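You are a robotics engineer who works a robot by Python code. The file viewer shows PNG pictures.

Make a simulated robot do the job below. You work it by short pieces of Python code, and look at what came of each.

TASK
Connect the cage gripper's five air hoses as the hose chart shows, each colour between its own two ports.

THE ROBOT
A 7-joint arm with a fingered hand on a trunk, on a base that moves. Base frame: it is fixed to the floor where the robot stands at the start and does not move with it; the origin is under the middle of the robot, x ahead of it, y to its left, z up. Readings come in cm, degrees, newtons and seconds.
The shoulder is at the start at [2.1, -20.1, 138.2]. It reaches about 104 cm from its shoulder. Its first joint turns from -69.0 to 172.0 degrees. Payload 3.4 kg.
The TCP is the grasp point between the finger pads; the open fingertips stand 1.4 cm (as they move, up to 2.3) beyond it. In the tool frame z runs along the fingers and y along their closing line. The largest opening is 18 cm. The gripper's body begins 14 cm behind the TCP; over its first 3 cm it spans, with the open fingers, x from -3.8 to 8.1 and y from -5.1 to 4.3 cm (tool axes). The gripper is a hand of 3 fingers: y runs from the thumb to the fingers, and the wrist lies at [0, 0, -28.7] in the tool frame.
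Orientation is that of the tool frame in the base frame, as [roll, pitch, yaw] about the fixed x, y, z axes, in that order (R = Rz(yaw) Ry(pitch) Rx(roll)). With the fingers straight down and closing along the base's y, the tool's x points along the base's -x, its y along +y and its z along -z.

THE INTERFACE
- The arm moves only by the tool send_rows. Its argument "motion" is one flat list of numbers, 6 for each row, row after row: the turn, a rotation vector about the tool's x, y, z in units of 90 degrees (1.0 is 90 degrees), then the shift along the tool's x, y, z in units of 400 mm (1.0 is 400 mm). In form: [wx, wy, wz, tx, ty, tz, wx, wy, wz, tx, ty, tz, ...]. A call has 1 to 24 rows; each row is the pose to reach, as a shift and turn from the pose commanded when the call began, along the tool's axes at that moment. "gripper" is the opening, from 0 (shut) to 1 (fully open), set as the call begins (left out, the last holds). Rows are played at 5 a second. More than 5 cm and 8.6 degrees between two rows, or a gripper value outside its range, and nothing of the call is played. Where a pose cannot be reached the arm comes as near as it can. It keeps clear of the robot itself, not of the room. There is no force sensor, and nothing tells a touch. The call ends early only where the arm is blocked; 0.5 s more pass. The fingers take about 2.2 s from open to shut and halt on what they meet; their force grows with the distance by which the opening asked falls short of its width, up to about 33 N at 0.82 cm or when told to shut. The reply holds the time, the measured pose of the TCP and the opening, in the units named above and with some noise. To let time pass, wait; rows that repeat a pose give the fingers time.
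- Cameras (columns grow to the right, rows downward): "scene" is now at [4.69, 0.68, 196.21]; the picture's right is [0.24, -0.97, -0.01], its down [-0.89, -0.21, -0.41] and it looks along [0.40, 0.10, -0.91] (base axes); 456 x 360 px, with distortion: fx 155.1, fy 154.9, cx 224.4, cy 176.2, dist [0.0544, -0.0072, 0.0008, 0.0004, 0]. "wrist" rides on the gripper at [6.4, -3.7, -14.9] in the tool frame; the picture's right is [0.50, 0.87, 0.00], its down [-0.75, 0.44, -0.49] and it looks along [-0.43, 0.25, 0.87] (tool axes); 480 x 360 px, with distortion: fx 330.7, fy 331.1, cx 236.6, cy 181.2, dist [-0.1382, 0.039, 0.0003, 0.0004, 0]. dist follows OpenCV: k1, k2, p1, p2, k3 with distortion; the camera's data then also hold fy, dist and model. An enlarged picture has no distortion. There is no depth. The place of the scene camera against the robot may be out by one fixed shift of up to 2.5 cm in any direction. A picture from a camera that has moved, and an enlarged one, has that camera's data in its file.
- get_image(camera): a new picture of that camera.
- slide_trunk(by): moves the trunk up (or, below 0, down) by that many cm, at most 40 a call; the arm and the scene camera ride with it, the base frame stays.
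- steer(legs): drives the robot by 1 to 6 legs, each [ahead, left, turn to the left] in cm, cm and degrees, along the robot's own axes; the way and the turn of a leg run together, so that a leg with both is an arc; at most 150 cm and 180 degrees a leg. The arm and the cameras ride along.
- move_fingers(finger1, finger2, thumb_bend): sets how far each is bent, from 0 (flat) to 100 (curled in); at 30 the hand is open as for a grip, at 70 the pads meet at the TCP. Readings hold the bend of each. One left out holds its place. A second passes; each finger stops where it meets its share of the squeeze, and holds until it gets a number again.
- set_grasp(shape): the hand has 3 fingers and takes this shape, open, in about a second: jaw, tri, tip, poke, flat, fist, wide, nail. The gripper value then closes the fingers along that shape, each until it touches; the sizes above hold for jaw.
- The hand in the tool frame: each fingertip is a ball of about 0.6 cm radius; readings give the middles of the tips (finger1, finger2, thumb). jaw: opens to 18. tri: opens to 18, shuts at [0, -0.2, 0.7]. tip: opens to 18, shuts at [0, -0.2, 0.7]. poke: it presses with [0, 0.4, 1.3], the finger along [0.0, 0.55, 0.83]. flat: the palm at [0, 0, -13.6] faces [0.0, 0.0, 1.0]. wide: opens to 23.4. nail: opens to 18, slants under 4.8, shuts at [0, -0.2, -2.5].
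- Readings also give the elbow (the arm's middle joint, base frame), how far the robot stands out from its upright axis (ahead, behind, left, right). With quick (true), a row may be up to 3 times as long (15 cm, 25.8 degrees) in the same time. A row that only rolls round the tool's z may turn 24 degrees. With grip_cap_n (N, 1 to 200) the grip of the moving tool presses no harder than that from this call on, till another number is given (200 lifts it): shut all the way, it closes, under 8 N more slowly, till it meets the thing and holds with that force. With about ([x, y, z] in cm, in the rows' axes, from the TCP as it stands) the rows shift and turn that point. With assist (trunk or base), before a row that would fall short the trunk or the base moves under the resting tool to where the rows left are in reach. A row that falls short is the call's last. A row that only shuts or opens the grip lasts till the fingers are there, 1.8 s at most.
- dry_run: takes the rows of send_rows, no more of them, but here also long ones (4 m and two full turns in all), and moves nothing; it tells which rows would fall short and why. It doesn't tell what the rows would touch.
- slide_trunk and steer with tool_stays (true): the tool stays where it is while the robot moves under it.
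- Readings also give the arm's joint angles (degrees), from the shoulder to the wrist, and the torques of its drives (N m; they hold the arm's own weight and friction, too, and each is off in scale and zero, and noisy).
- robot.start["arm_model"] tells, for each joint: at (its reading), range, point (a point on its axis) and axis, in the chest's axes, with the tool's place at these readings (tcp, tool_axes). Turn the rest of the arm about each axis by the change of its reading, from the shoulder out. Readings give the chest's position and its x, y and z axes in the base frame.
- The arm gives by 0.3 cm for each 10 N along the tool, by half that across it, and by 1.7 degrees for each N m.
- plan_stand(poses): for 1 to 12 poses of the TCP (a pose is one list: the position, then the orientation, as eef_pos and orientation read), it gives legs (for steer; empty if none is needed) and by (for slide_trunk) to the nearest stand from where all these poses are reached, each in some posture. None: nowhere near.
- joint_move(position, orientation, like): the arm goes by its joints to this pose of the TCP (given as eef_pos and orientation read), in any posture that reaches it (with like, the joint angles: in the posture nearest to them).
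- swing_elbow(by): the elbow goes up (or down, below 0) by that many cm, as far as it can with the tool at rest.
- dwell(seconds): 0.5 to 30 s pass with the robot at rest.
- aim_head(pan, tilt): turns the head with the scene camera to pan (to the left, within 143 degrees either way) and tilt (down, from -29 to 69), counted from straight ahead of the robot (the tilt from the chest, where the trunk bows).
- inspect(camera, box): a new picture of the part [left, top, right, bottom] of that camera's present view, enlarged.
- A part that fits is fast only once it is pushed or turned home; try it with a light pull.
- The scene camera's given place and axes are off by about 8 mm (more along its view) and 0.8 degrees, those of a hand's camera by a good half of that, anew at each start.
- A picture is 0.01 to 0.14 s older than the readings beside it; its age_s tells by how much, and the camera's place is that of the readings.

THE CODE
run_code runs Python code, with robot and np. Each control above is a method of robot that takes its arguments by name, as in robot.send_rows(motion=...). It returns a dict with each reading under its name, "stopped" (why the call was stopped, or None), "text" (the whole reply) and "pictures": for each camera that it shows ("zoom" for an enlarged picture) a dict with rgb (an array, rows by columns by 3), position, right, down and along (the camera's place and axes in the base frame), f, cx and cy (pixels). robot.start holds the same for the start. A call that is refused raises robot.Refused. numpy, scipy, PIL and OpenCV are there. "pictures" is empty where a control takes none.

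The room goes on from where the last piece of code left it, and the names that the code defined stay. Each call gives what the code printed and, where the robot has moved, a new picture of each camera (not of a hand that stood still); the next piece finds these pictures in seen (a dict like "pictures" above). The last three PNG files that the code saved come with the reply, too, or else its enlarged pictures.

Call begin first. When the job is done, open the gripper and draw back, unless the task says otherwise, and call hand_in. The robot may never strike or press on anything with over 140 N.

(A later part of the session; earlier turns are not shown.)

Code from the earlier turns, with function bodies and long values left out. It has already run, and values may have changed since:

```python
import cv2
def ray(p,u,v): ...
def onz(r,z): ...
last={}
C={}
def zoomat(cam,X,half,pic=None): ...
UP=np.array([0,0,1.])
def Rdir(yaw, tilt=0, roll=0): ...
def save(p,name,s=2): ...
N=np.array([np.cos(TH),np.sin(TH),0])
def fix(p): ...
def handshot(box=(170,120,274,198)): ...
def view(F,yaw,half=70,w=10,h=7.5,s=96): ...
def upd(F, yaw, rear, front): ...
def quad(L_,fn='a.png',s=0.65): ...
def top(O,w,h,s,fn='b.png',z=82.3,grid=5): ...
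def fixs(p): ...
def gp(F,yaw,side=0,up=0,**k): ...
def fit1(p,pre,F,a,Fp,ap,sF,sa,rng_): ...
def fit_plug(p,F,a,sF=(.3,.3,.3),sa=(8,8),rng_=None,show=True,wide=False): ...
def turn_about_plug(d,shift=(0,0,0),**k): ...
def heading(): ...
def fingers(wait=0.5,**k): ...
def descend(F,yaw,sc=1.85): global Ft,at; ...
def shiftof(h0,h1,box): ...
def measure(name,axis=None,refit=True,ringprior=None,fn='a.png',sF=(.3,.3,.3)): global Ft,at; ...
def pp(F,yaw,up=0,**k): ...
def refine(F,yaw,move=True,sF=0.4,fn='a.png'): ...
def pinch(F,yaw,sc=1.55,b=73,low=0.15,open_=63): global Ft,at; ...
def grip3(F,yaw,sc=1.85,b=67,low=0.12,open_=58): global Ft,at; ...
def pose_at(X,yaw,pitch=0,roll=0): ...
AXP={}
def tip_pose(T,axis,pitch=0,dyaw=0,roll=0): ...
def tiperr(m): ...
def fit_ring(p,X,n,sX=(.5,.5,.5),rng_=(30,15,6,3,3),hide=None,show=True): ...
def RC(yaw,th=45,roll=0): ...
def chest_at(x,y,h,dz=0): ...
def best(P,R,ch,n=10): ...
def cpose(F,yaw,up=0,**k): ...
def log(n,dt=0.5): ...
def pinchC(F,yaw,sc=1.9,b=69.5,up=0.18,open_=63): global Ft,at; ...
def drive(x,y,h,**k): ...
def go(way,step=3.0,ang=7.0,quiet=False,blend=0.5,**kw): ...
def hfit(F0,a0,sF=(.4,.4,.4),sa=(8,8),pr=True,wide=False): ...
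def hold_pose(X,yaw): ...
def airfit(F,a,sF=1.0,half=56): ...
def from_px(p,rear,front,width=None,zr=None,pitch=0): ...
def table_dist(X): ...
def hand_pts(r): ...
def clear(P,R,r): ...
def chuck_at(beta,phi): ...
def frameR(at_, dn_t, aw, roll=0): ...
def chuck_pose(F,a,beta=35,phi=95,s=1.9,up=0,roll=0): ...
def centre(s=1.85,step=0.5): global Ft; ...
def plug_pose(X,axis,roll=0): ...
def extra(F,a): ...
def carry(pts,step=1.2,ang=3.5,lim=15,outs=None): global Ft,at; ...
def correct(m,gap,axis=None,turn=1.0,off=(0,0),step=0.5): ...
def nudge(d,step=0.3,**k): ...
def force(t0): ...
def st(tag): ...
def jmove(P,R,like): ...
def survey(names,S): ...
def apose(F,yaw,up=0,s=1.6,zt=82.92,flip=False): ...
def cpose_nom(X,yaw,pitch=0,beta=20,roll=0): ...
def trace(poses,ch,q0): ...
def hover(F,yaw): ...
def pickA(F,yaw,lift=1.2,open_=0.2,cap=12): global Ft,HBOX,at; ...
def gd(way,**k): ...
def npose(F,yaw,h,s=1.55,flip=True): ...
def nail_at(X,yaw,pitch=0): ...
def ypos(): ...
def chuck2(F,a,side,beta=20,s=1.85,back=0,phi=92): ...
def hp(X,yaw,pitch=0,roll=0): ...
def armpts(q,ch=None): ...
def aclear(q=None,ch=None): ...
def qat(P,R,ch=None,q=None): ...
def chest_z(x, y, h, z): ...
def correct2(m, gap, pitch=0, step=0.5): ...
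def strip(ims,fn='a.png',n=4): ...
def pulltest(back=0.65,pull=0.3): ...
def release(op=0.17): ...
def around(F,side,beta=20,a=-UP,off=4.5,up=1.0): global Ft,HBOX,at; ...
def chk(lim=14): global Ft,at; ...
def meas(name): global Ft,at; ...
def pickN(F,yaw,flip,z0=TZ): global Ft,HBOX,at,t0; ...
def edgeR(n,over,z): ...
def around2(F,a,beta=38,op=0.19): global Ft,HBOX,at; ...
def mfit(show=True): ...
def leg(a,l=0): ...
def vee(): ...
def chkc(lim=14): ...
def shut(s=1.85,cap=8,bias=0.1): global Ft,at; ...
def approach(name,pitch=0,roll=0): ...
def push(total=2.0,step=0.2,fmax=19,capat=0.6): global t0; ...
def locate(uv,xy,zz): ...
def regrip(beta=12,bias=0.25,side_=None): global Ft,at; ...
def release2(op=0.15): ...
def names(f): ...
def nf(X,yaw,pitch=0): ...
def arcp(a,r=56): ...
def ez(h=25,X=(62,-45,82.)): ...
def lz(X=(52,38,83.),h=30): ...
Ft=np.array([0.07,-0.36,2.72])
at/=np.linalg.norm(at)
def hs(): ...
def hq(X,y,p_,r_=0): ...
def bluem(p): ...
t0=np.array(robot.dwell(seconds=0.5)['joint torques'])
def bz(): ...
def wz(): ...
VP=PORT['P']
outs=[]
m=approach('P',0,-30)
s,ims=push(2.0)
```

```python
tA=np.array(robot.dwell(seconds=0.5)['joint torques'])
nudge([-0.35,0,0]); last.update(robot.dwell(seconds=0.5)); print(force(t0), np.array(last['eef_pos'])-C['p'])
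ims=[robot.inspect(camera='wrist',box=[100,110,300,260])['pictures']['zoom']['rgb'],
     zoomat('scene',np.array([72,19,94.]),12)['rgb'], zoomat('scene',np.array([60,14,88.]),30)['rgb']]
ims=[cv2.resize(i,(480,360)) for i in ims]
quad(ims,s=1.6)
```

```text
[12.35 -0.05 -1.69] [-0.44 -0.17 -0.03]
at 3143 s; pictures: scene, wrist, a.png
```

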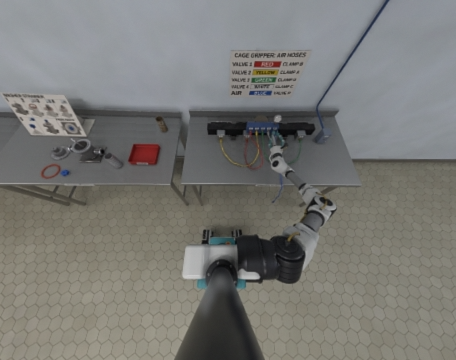

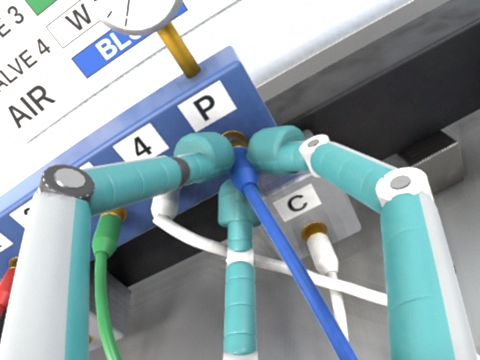

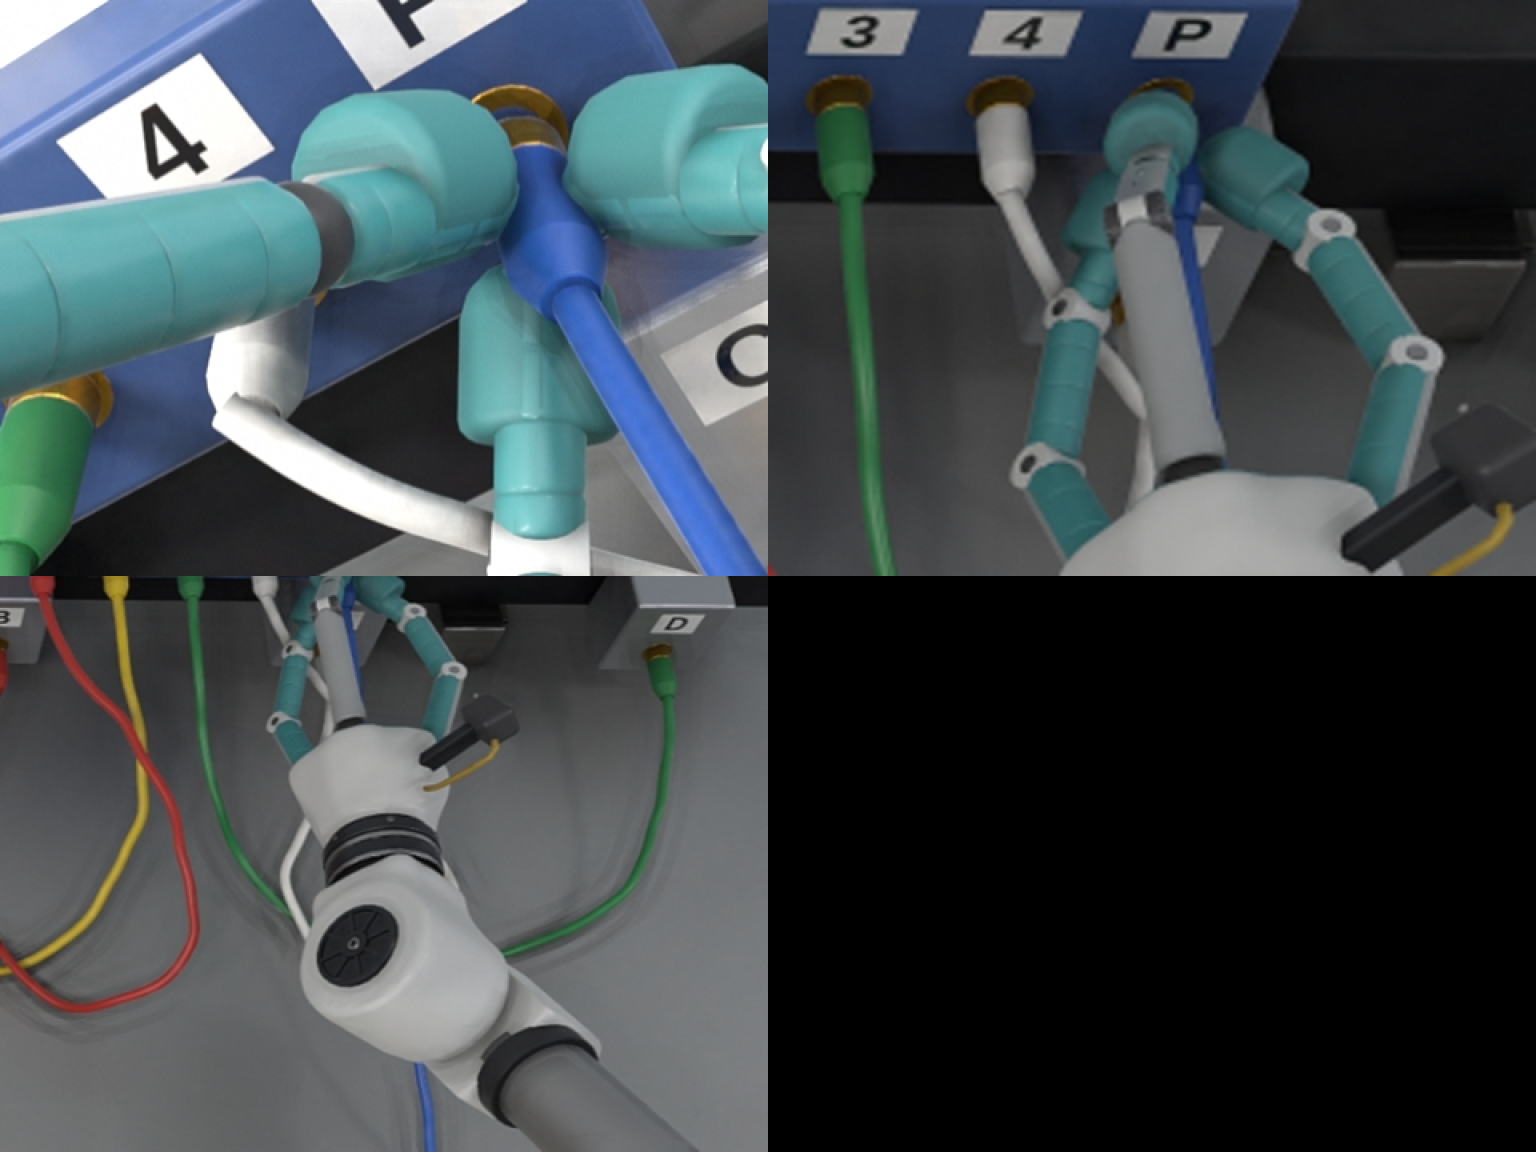

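```python
nudge([-0.8,0,0],step=0.2); last.update(robot.dwell(seconds=0.5)); print(force(t0), np.array(last['eef_pos'])-C['p'])
i0=handshot((190,110,290,185))['rgb']
nudge([-1.0,0,0],step=0.2); last.update(robot.dwell(seconds=0.5)); print(force(t0), np.array(last['eef_pos'])-C['p'])
i1=handshot((190,110,290,185))['rgb']
nudge([-1.9,0,0],step=0.3)
m=meas('P'); print(Ft,at,tiperr(m),last['fingertips'])
quad([i0,i1],fn='c.png',s=1.5)
```

```text
[-2.17 -1.2  -0.16] [ 0.15 -0.06  0.06]
[-1.48 -1.11 -1.13] [-0.   -0.22  0.19]
fit: n 90 inl 86 score 99 sd [0.02 0.01 0.05] [0.28 0.17]
  plug moved in hand [-0.07  0.03  0.1 ] [-1.43 -1.57 -0.23] tips [[1.05, 0.53, 0.7], [-0.93, 0.62, 0.61], [-0.03, -1.0, 0.55]]
ring: n 132 inl 132 med 0.26 sd [0.01 0.01 0.03]
  port - collar (ahead,left,up): ring [ 3.56 -0.02 -0.01]  by map [ 3.77  0.21 -0.08]  plug dir (left,up) deg [2.04 0.88]  port seen at [76.87 18.76 95.55]
[ 0.05 -0.16  2.35] [-0.03 -0.14  0.99] [ 2.64 -0.05 -0.03] [[1.05, 0.53, 0.7], [-0.93, 0.62, 0.61], [-0.03, -1.0, 0.55]]
at 3152 s; pictures: scene, wrist, a.png, c.png
```

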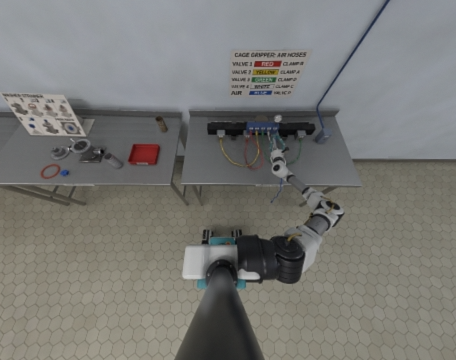

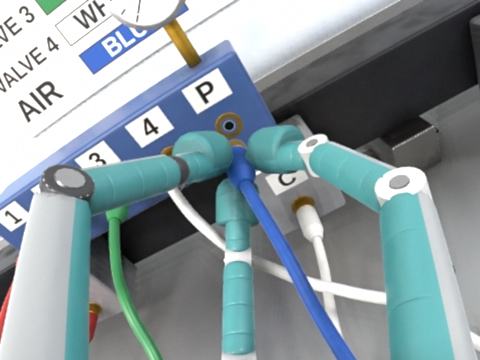

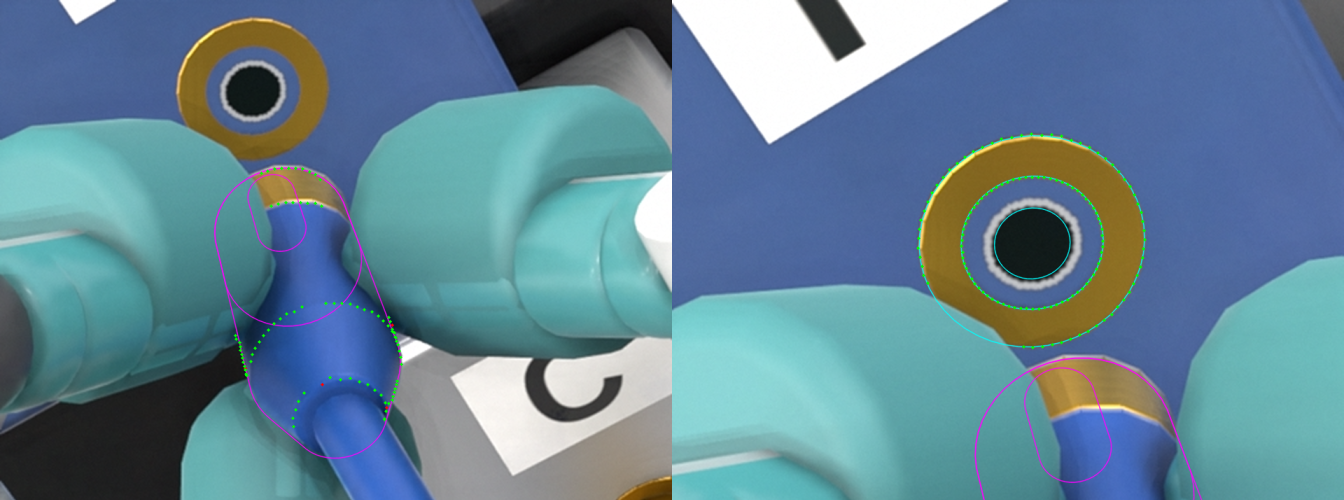

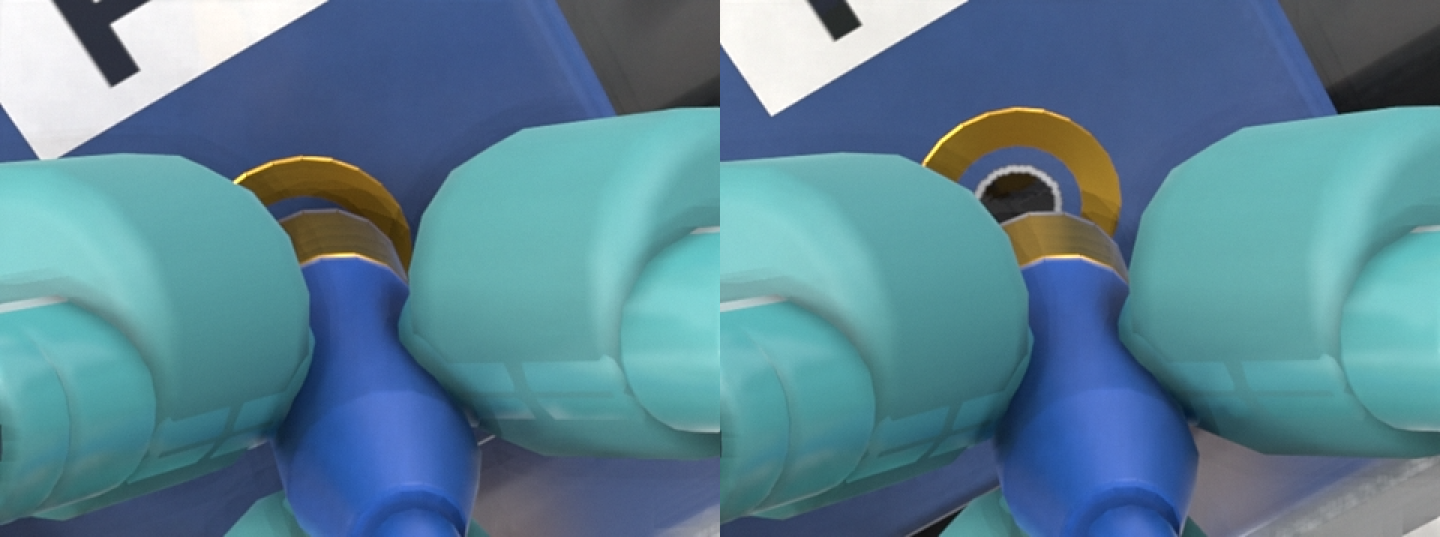

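```python
correct2(m,3.0,0); m=meas('P'); print(tiperr(m))
correct2(m,1.9,0); last.update(robot.dwell(seconds=0.5)); print(np.array(last['eef_pos'])-C['p'])
m=meas('P'); print(Ft,at,tiperr(m))
```

```text
fit: n 100 inl 86 score 98 sd [0.02 0.01 0.05] [0.28 0.16]
  plug moved in hand [-0.03 -0.03  0.06] [ 0.01 -1.33 -0.21] tips [[1.05, 0.53, 0.7], [-0.93, 0.62, 0.61], [-0.02, -0.94, 0.6]]
ring: n 115 inl 115 med 0.47 sd [0.01 0.01 0.04]
  port - collar (ahead,left,up): ring [ 3.04 -0.08  0.04]  by map [ 3.23  0.16 -0.08]  plug dir (left,up) deg [0.9  1.33]  port seen at [76.89 18.75 95.61]
[ 2.12 -0.1   0.02]
[0.1  0.03 0.06]
fit: n 86 inl 81 score 88 sd [0.02 0.01 0.05] [0.31 0.23]
  plug moved in hand [ 0.03  0.07 -0.03] [-0.05  1.3   0.21] tips [[1.05, 0.53, 0.7], [-0.85, 0.61, 0.59], [-0.02, -0.94, 0.6]]
ring: n 65 inl 64 med 0.47 sd [0.03 0.01 0.08]
  port - collar (ahead,left,up): ring [1.63 0.13 0.19]  by map [2.16 0.32 0.07]  plug dir (left,up) deg [-0.38 -1.14]  port seen at [76.55 18.76 95.6 ]
[ 0.04 -0.12  2.38] [-0.03 -0.15  0.99] [0.71 0.13 0.21]
at 3156 s; pictures: scene, wrist, a.png
```

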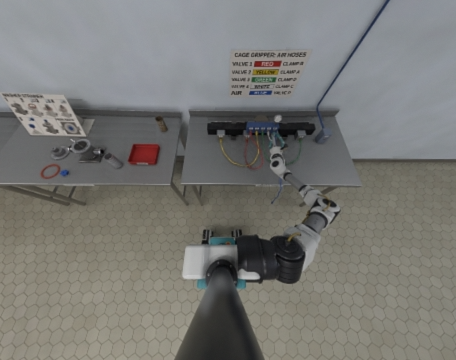

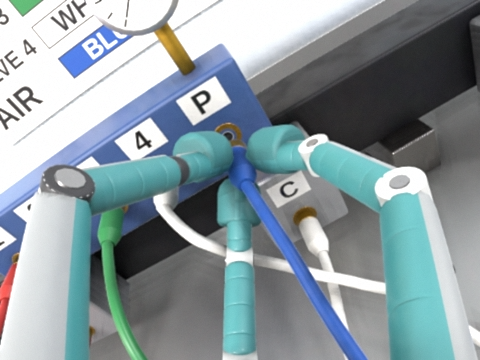

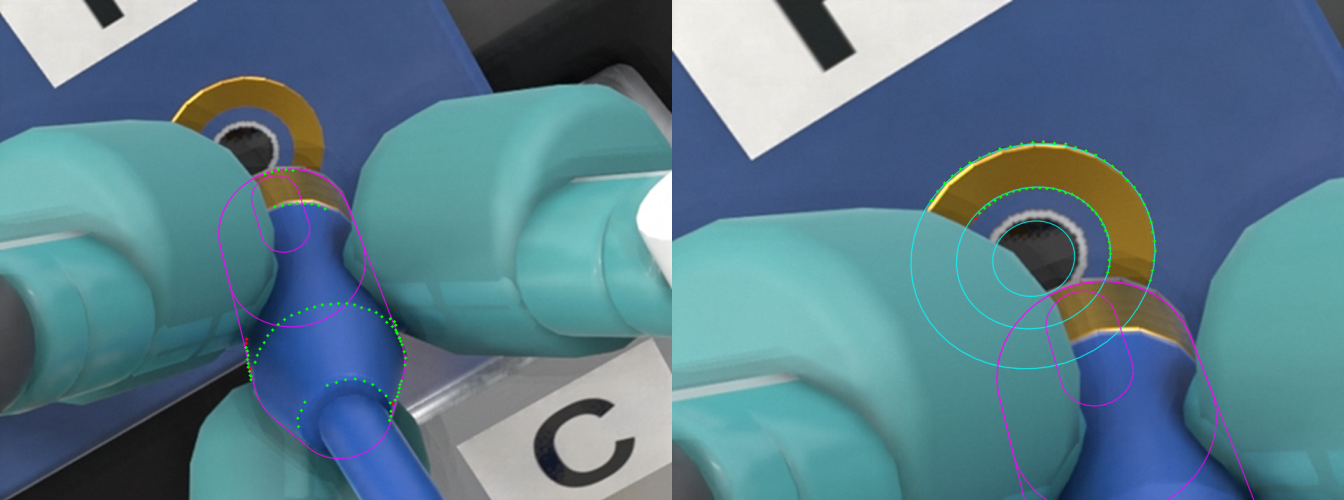

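```python
nudge([0,0.17,0.10],step=0.1); last.update(robot.dwell(seconds=0.7)); print(np.array(last['eef_pos'])-C['p'])
m=meas('P'); e=tiperr(m); print(Ft,at,e,'sideways',e[1]*0.87+e[2]*0.5)
```

```text
[ 0.05  0.19 -0.15]
fit: n 90 inl 85 score 93 sd [0.02 0.01 0.05] [0.29 0.21]
  plug moved in hand [-0.01  0.01  0.03] [-0.02  0.03  0.  ] tips [[1.05, 0.53, 0.7], [-0.85, 0.61, 0.59], [-0.02, -0.94, 0.6]]
ring: n 78 inl 76 med 0.50 sd [0.02 0.01 0.06]
  port - collar (ahead,left,up): ring [ 1.67 -0.13  0.15]  by map [ 2.06 -0.03  0.1 ]  plug dir (left,up) deg [-0.34 -1.07]  port seen at [76.67 18.86 95.54]
[ 0.03 -0.11  2.41] [-0.03 -0.14  0.99] [ 0.75 -0.12  0.17] sideways -0.024864244188319867
at 3158 s; pictures: scene, wrist, a.png
```

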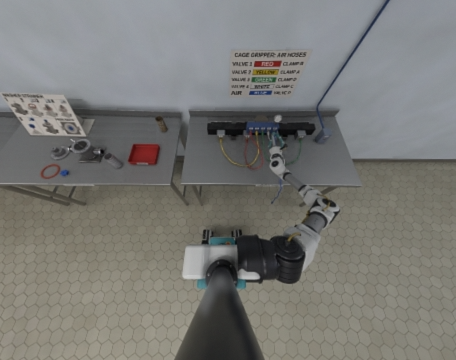

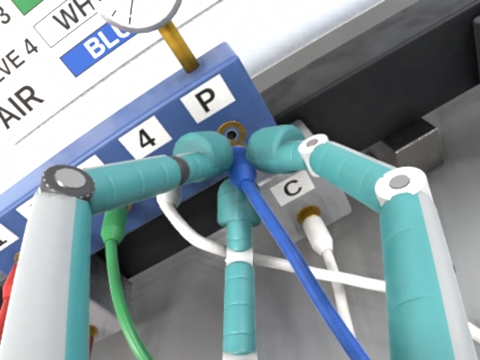

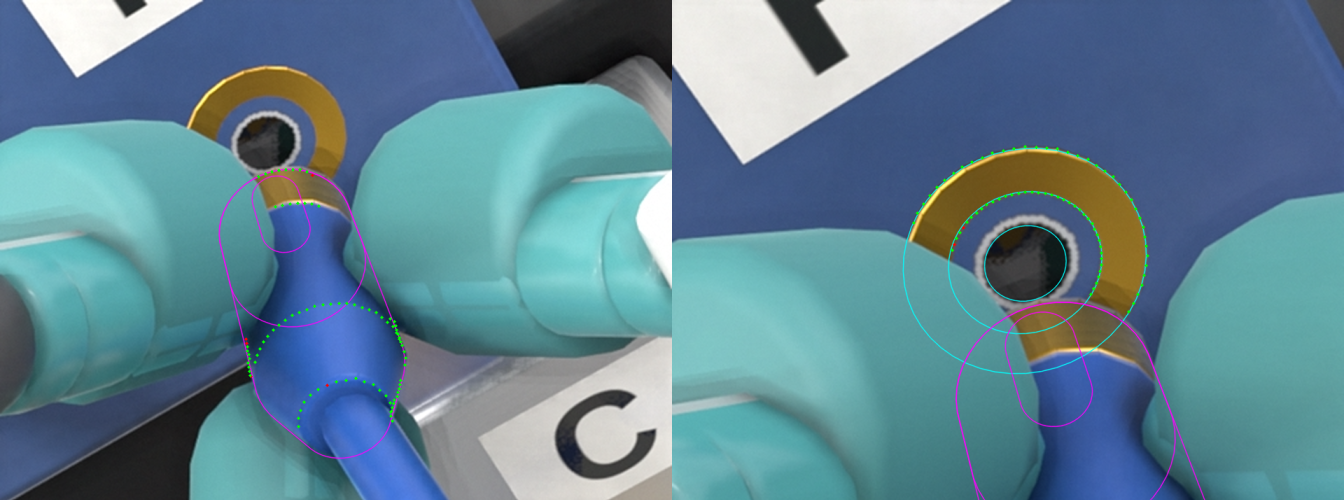

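```python
nudge([0.45,-0.03,0.05],step=0.2)
s,ims=push(2.0); strip(ims)
```

```text
0.20 [-0.5  0.2  0.4] lag [ 0.07  0.02 -0.15] [ 1.   0.5  0.7 -0.8  0.6  0.6 -0.  -0.9  0.6]
0.40 [ 0.4 -0.2 -0.4] lag [ 0.09  0.01 -0.11] [ 1.   0.5  0.7 -0.8  0.6  0.6 -0.  -0.9  0.6]
0.60 [ 0.1 -0.3  0.2] lag [-0.09 -0.07 -0.12] [ 1.   0.5  0.7 -0.8  0.6  0.6 -0.  -0.9  0.6]
0.80 [ 2.8 -0.1  0. ] lag [-0.14 -0.13 -0.02] [ 1.   0.5  0.7 -0.8  0.6  0.6 -0.  -0.9  0.6]
1.00 [ 5.6  0.2 -0. ] lag [-0.06  0.07 -0.04] [ 1.   0.5  0.7 -0.8  0.7  0.6 -0.  -0.9  0.6]
1.20 [5.3 0.3 0.4] lag [-0.3  -0.09  0.04] [ 1.   0.5  0.7 -0.8  0.7  0.6 -0.  -0.9  0.6]
1.40 [ 9.1  0.1 -0.6] lag [-0.32  0.08 -0.06] [ 1.   0.5  0.7 -0.8  0.7  0.6 -0.  -0.9  0.6]
1.60 [11.5  0.5 -0.6] lag [-0.56 -0.07  0.04] [ 1.   0.5  0.7 -0.8  0.7  0.6 -0.  -0.9  0.6]
1.80 [ 8.  -0.1 -0.2] lag [-0.36  0.04 -0.21] [ 1.   0.5  0.7 -0.8  0.7  0.6 -0.  -0.9  0.6]
2.00 [11.7 -0.5 -1.5] lag [-0.39 -0.05 -0.04] [ 1.   0.5  0.7 -0.8  0.7  0.6 -0.  -0.9  0.6]
at 3175 s; pictures: scene, wrist, a.png
```

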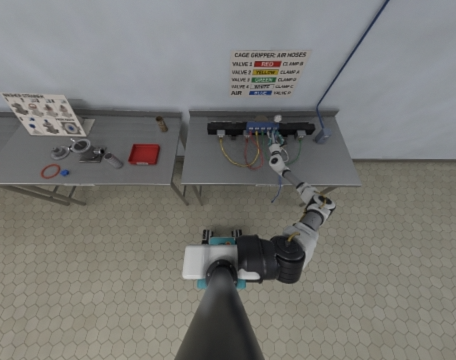

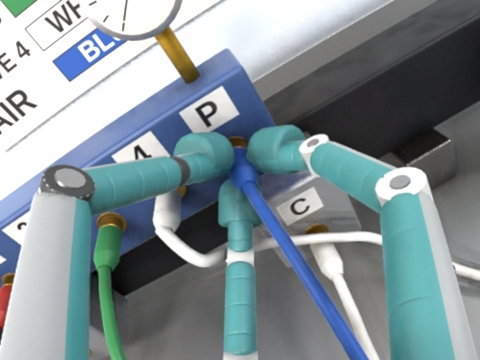

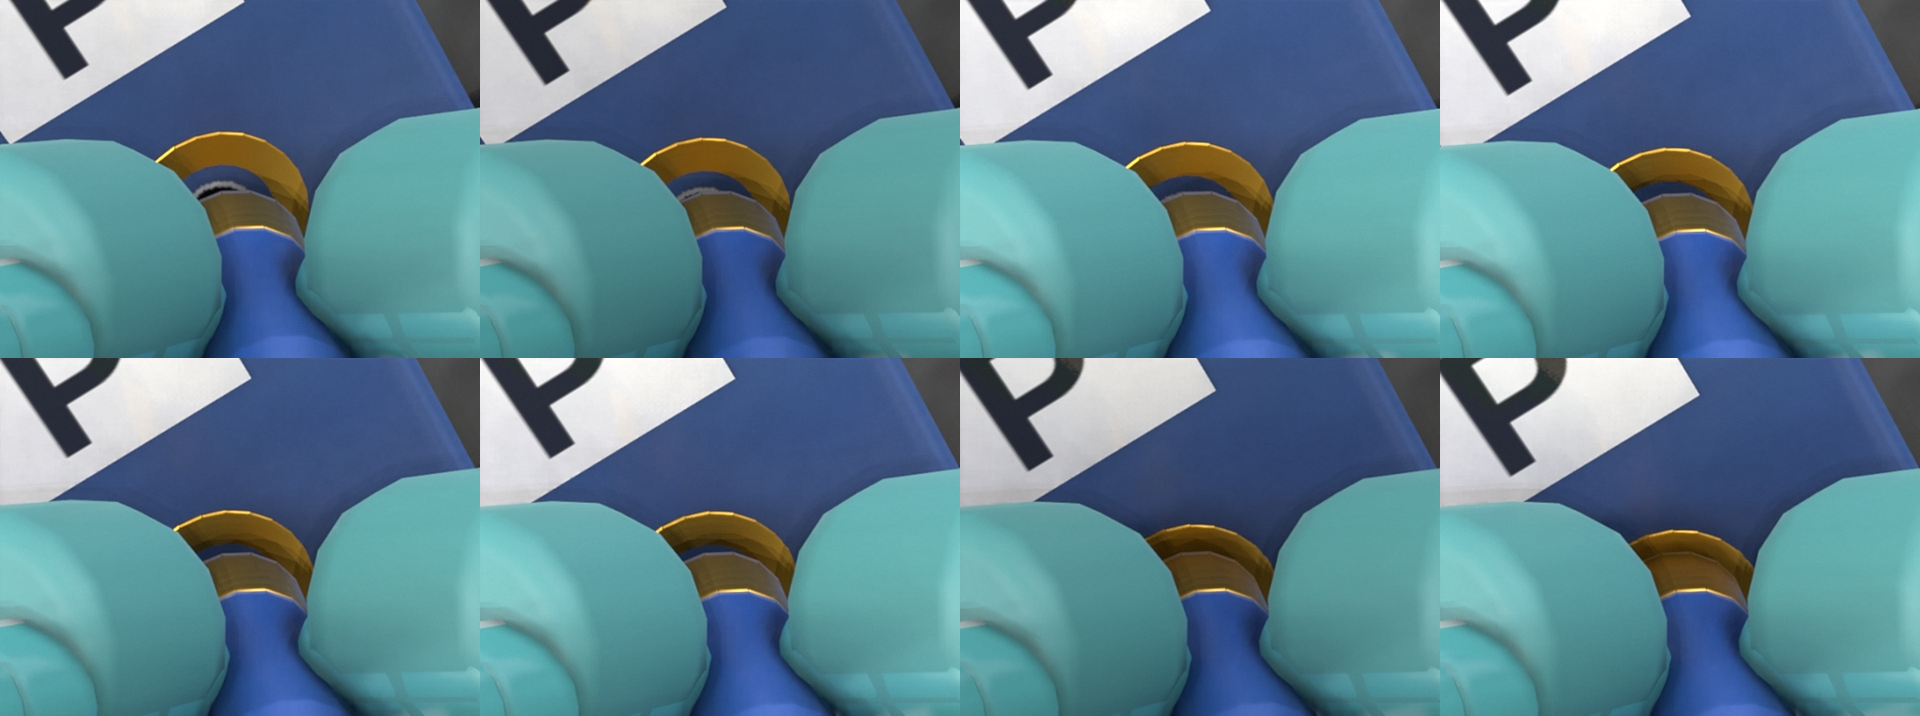

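```python
nudge([0.22,0,0]); last.update(robot.dwell(seconds=0.5)); print(force(t0))
x=pulltest(0.65,0.35); strip(x)
```

```text
[17.02 -1.04 -2.13]
neutral [ 2.65 -0.56 -0.01] lag [-0.13  0.09  0.  ] [[1.05, 0.53, 0.7], [-0.84, 0.73, 0.58], [-0.02, -0.94, 0.6]]
pull [-5.94 -1.02  1.17] lag [ 0.1   0.04 -0.09] [[1.05, 0.53, 0.7], [-0.84, 0.73, 0.58], [-0.02, -0.94, 0.6]]
neutral [ 1.38 -1.63  0.33] lag [-0.19  0.03 -0.09] [[1.05, 0.53, 0.7], [-0.84, 0.73, 0.58], [-0.02, -0.94, 0.6]]
at 3179 s; pictures: scene, wrist, a.png
```

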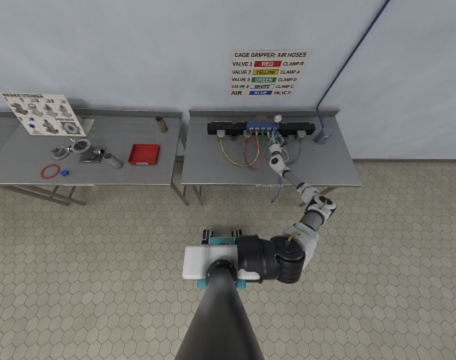

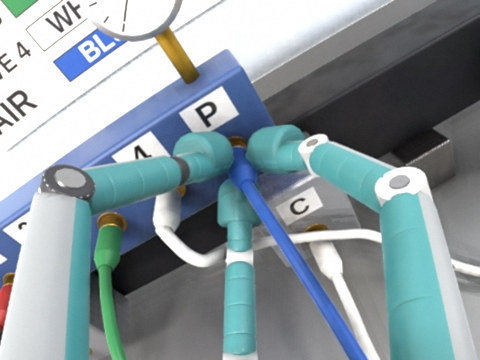

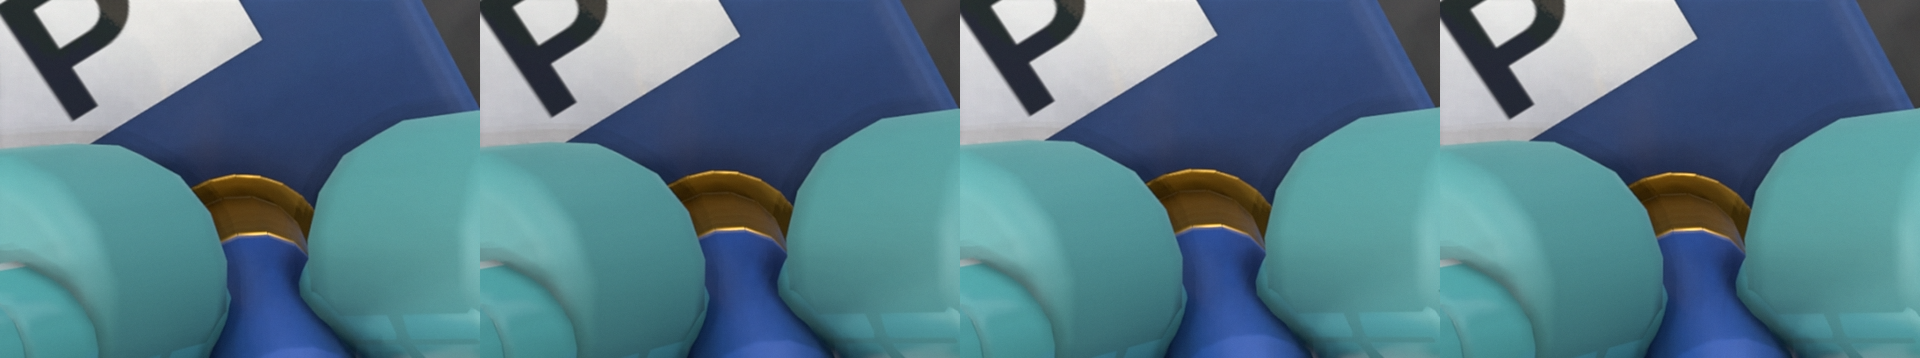

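```python
x=release2(0.14)
ims=[cv2.resize(i,(480,360)) for i in x] if isinstance(x,(list,tuple)) else []
ims.append(robot.get_image(camera='wrist')['pictures']['wrist']['rgb'])
quad(ims,s=1.4); print(C['p'])
```

```text
[ 66.8   18.36 107.22]
at 3188 s; pictures: scene, wrist, a.png
```

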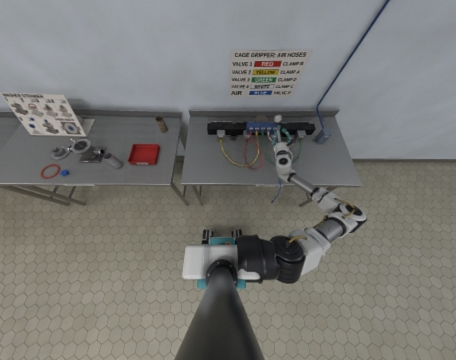

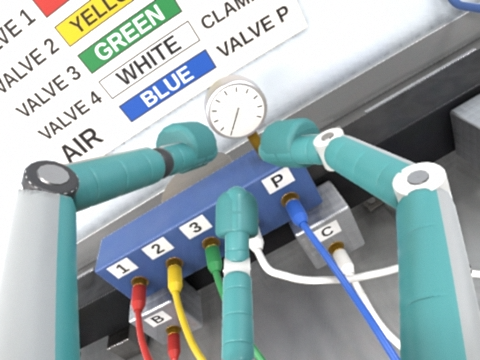

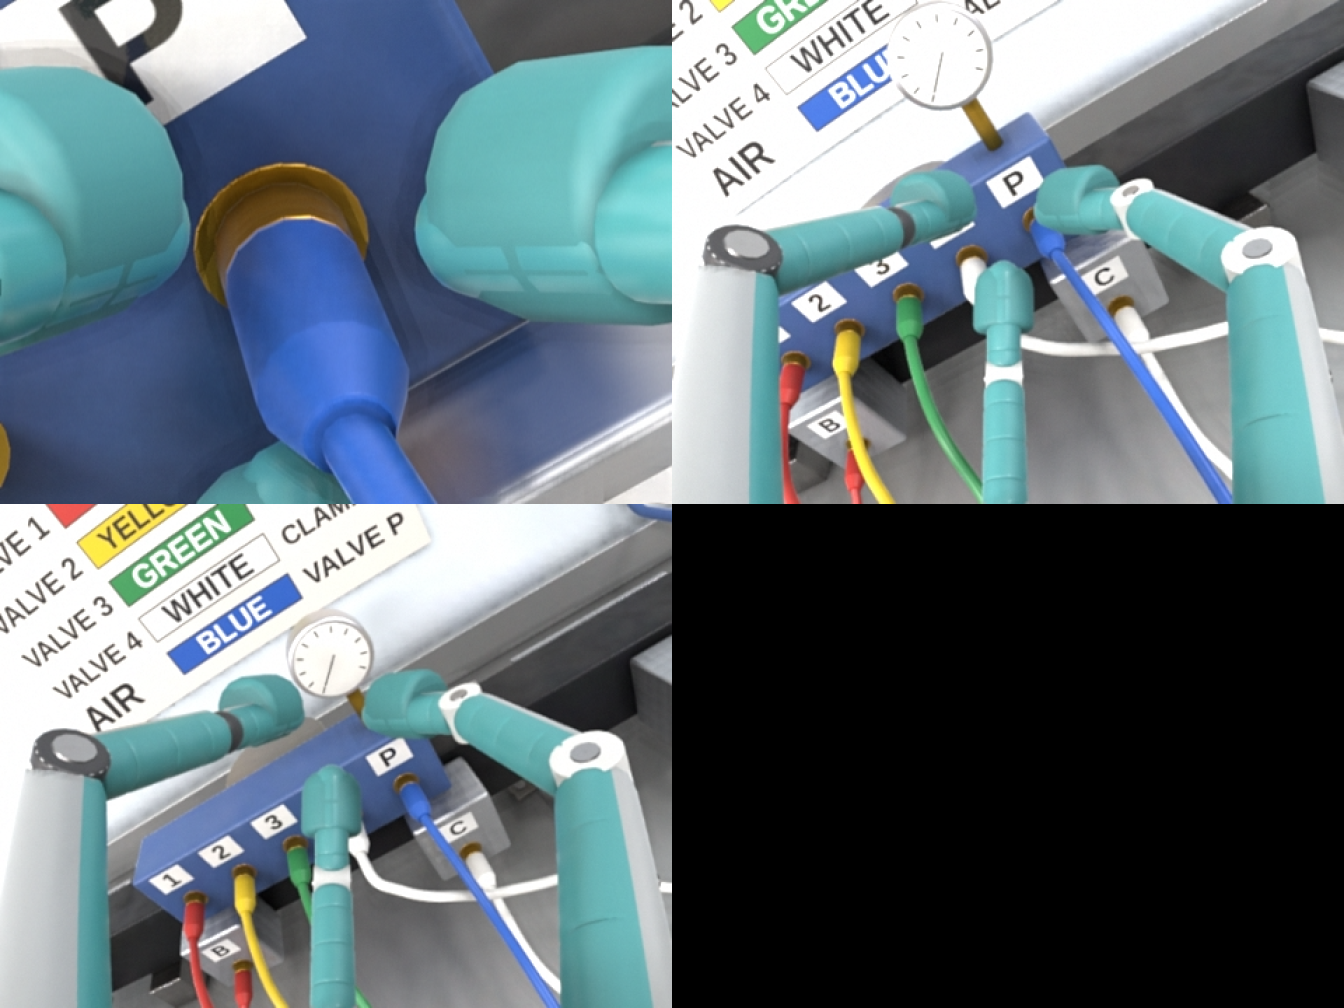

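```python
gd([(C['p']+np.array([-6,-1,5.]),C['R'])],step=2)
drive(-33,40,8)
top([56,10],100,70,9,fn='c.png')
w=[cpose_nom([35,22,108],330,-40,10),(np.array([27.5,22,100.]),Rdir(380,0))]
gd(w,step=2.5,ang=6)
drive(-36.5,21,8,tool_stays=True)
p=zoomat('scene',np.array([33,8,60.]),25); save(p,'a.png',2)
```

```text
at [60.82, 17.46, 112.37] err [0.02 0.1  0.15] [-0.   -0.05 -0.02] w 2.48 q [53.9, 74.0, -78.7, 115.1, -24.8, -49.1, -104.1]
base [-33.53, 40.34, 7.9] None tcp [40.96, 12.96, 112.43]
at [27.74, 22.04, 99.94] err [ 0.24  0.04 -0.06] [-0.32 -0.01 -0.1 ] w 2.48 q [74.3, 50.5, -69.6, 105.8, 81.5, -100.3, -49.3]
base [-35.8, 20.94, 8.4] None tcp [27.65, 21.93, 99.72]
at 3204 s; pictures: scene, wrist, c.png, a.png
```

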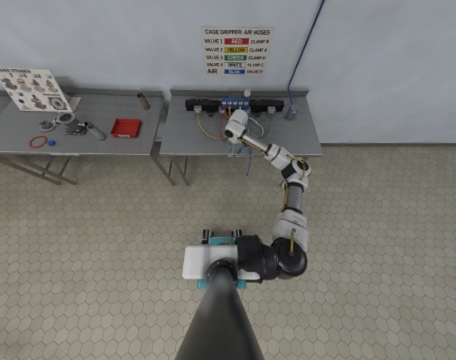

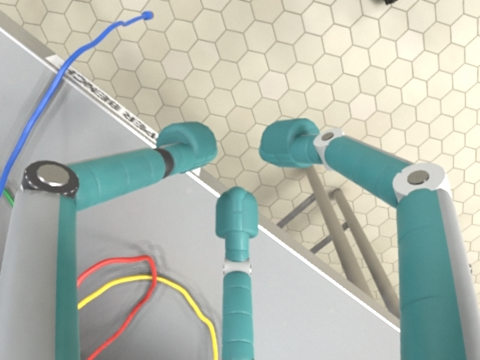

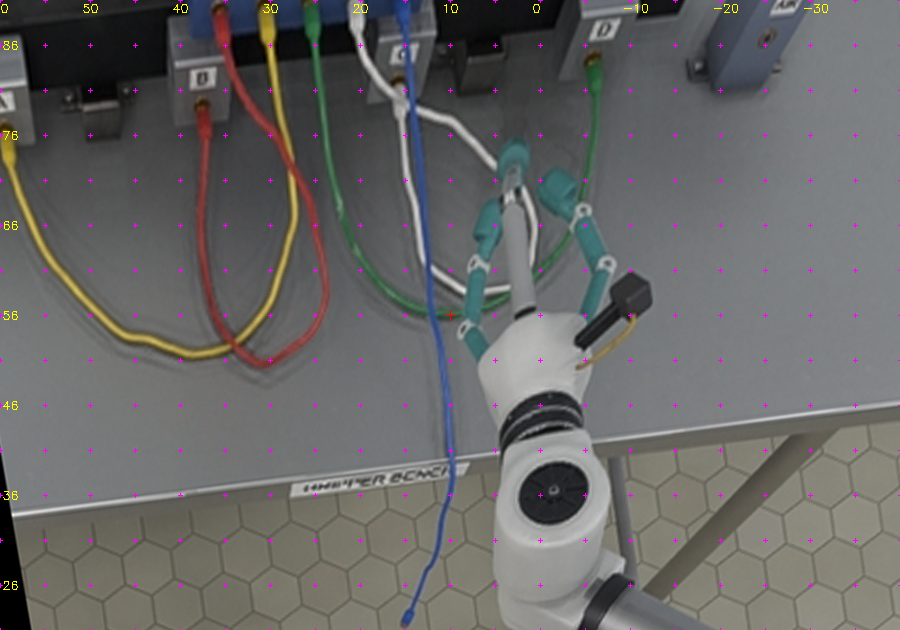

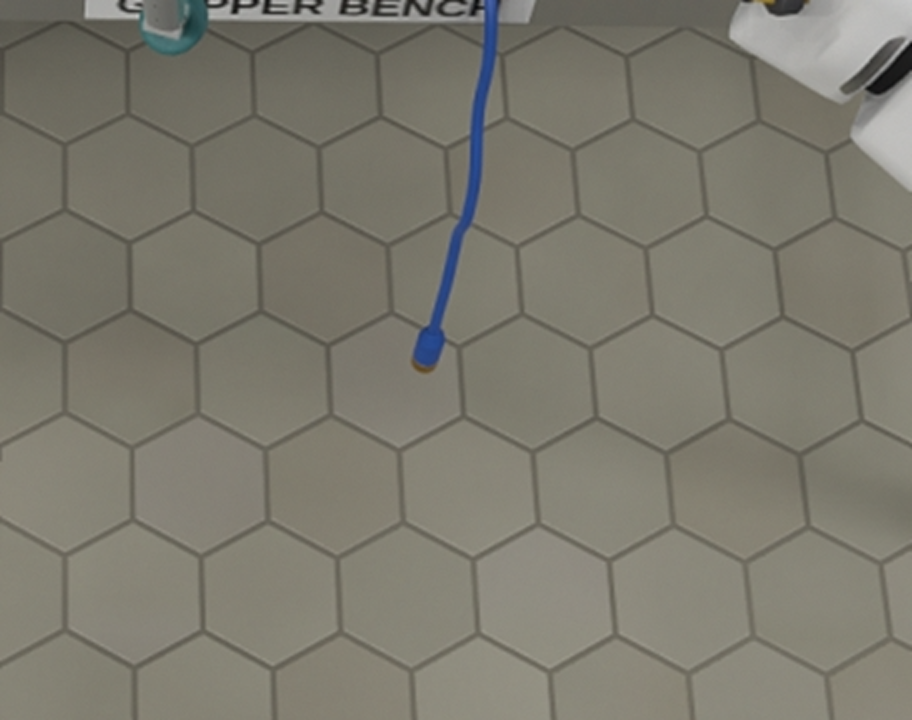

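```python
wv=fix(robot.get_image(camera='wrist')['pictures']['wrist'])
print(onz(ray(wv,151,15),58.5), onz(ray(p,424/2,364/2),58.5))
F=onz(ray(wv,151,15),58.5); side=N.copy()
P,R=chuck2(F,-UP,side,20)
r=robot.send_rows(motion=[0]*6,gripper=0.22); last.update(r)
gd([(np.array([19.5,18,98.]),Rdir(330,0)),(P-8*side+22*UP,R),(P-6*side+9*UP,R)],step=2.5,ang=6)
AXP.clear(); F1,a,o,v=airfit(F,-UP,1.2); quad([o],s=1)
```

```text
[33.76  8.95 58.5 ] [33.21  9.56 58.5 ]
at [27.6, 7.9, 70.2] err [ 0.03 -0.16  0.15] [-0.23  0.05 -0.08] w 3.85 q [42.6, 41.5, -75.8, 93.4, 34.8, -62.6, 57.6]
fit: n 88 inl 61 score 60 sd [0.13 0.04 0.21] [0.63 2.  ]
F [34.58  8.16 55.6 ] head [173.61 -71.81]
at 3210 s; pictures: scene, wrist, a.png
```

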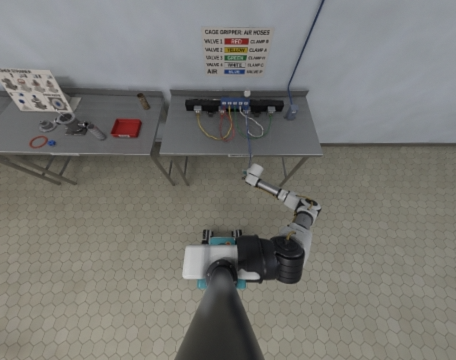

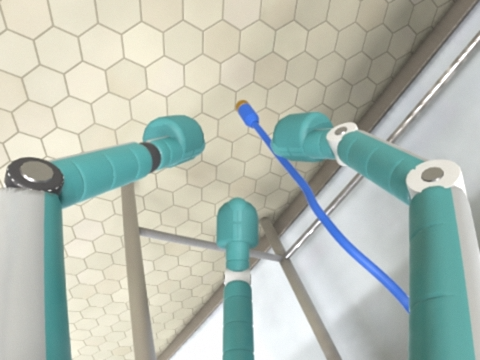

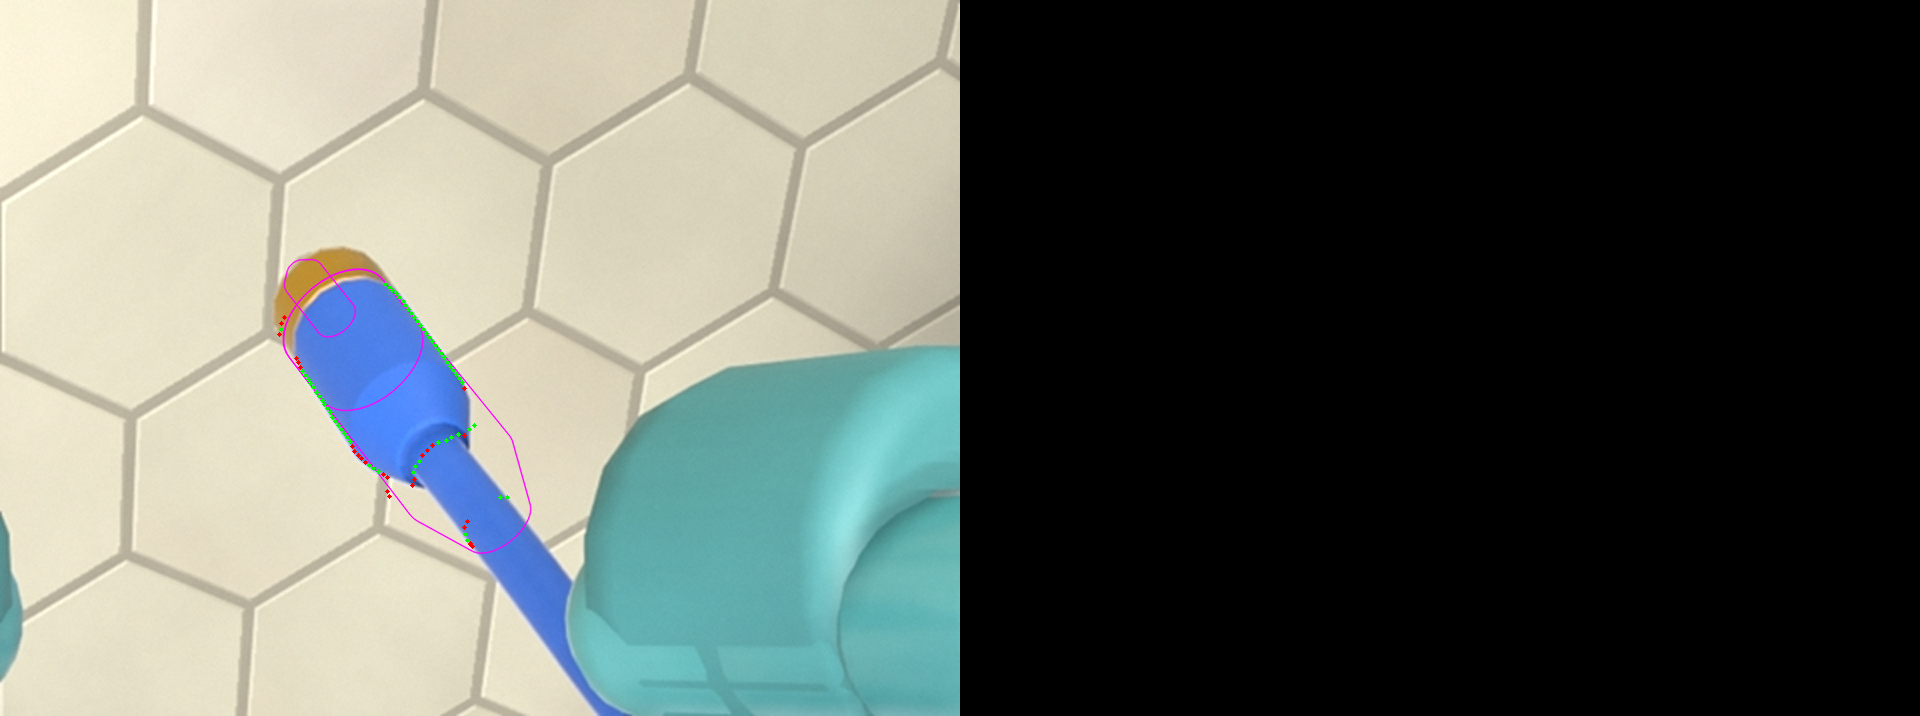

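```python
X1=onz(ray(v,335/2,305/2),56.3); print(X1)
AXP.clear(); F1,a,o,v=airfit(X1,-UP,0.6); quad([o],s=1)
```

```text
[34.03  8.41 56.3 ]
fit: n 198 inl 184 score 221 sd [0.06 0.02 0.09] [0.17 0.33]
F [34.79  8.14 54.96] head [-13.77 -89.41]
at 3211 s; pictures: scene, wrist, a.png
```

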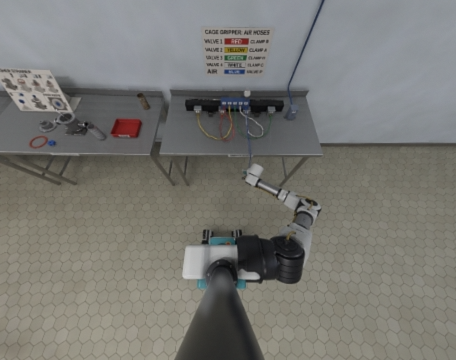

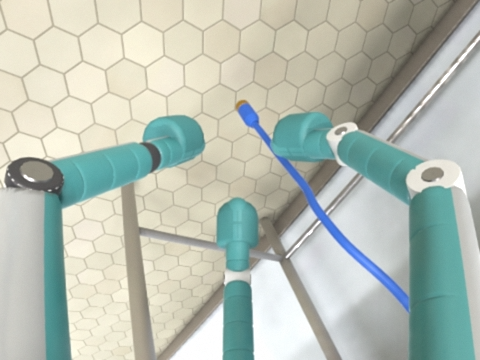

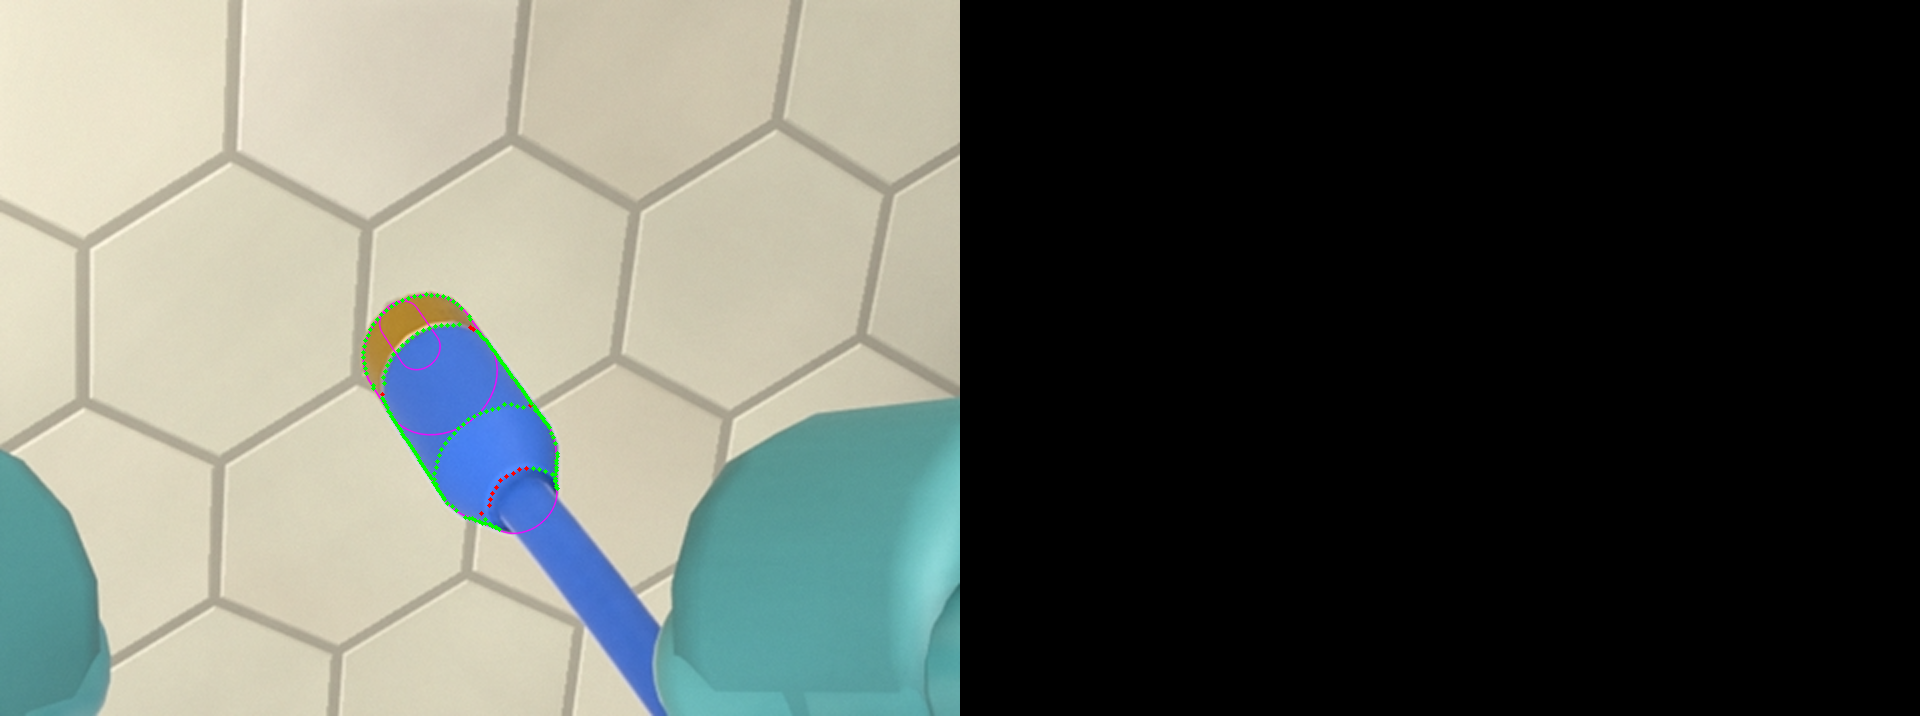

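```python
F=F1
outs=around(F,side,beta=19); quad(outs[-4:])
```

```text
clear 7.3 8.0
fit: n 197 inl 180 score 220 sd [0.03 0.01 0.04] [0.13 0.26]
F [34.64  8.29 54.95] head [-15.7  -89.18]
  score 216 Ft [-0.35  0.57  3.1 ] at [ 0.   -0.32  0.95] head [-43.25 -89.37] | s [2.49 2.36 1.28] left [ 2.61 -1.8  -0.29] up [-0.53  0.29 -3.82] tips [ 2.31  1.31  0.71 -2.17  1.29  0.86  0.04 -2.63  0.67]
[-0.35  1.16  0.6 ]
  score 218 Ft [ 0.03 -0.61  2.54] at [ 0.   -0.32  0.95] head [-41.19 -89.27] | s [2.34 2.21 1.13] left [ 2.47 -1.94 -0.43] up [ 0.82  1.63 -2.47] tips [ 2.31  1.31  0.71 -2.17  1.29  0.86  0.04 -2.63  0.67]
at 3218 s; pictures: scene, wrist, a.png
```

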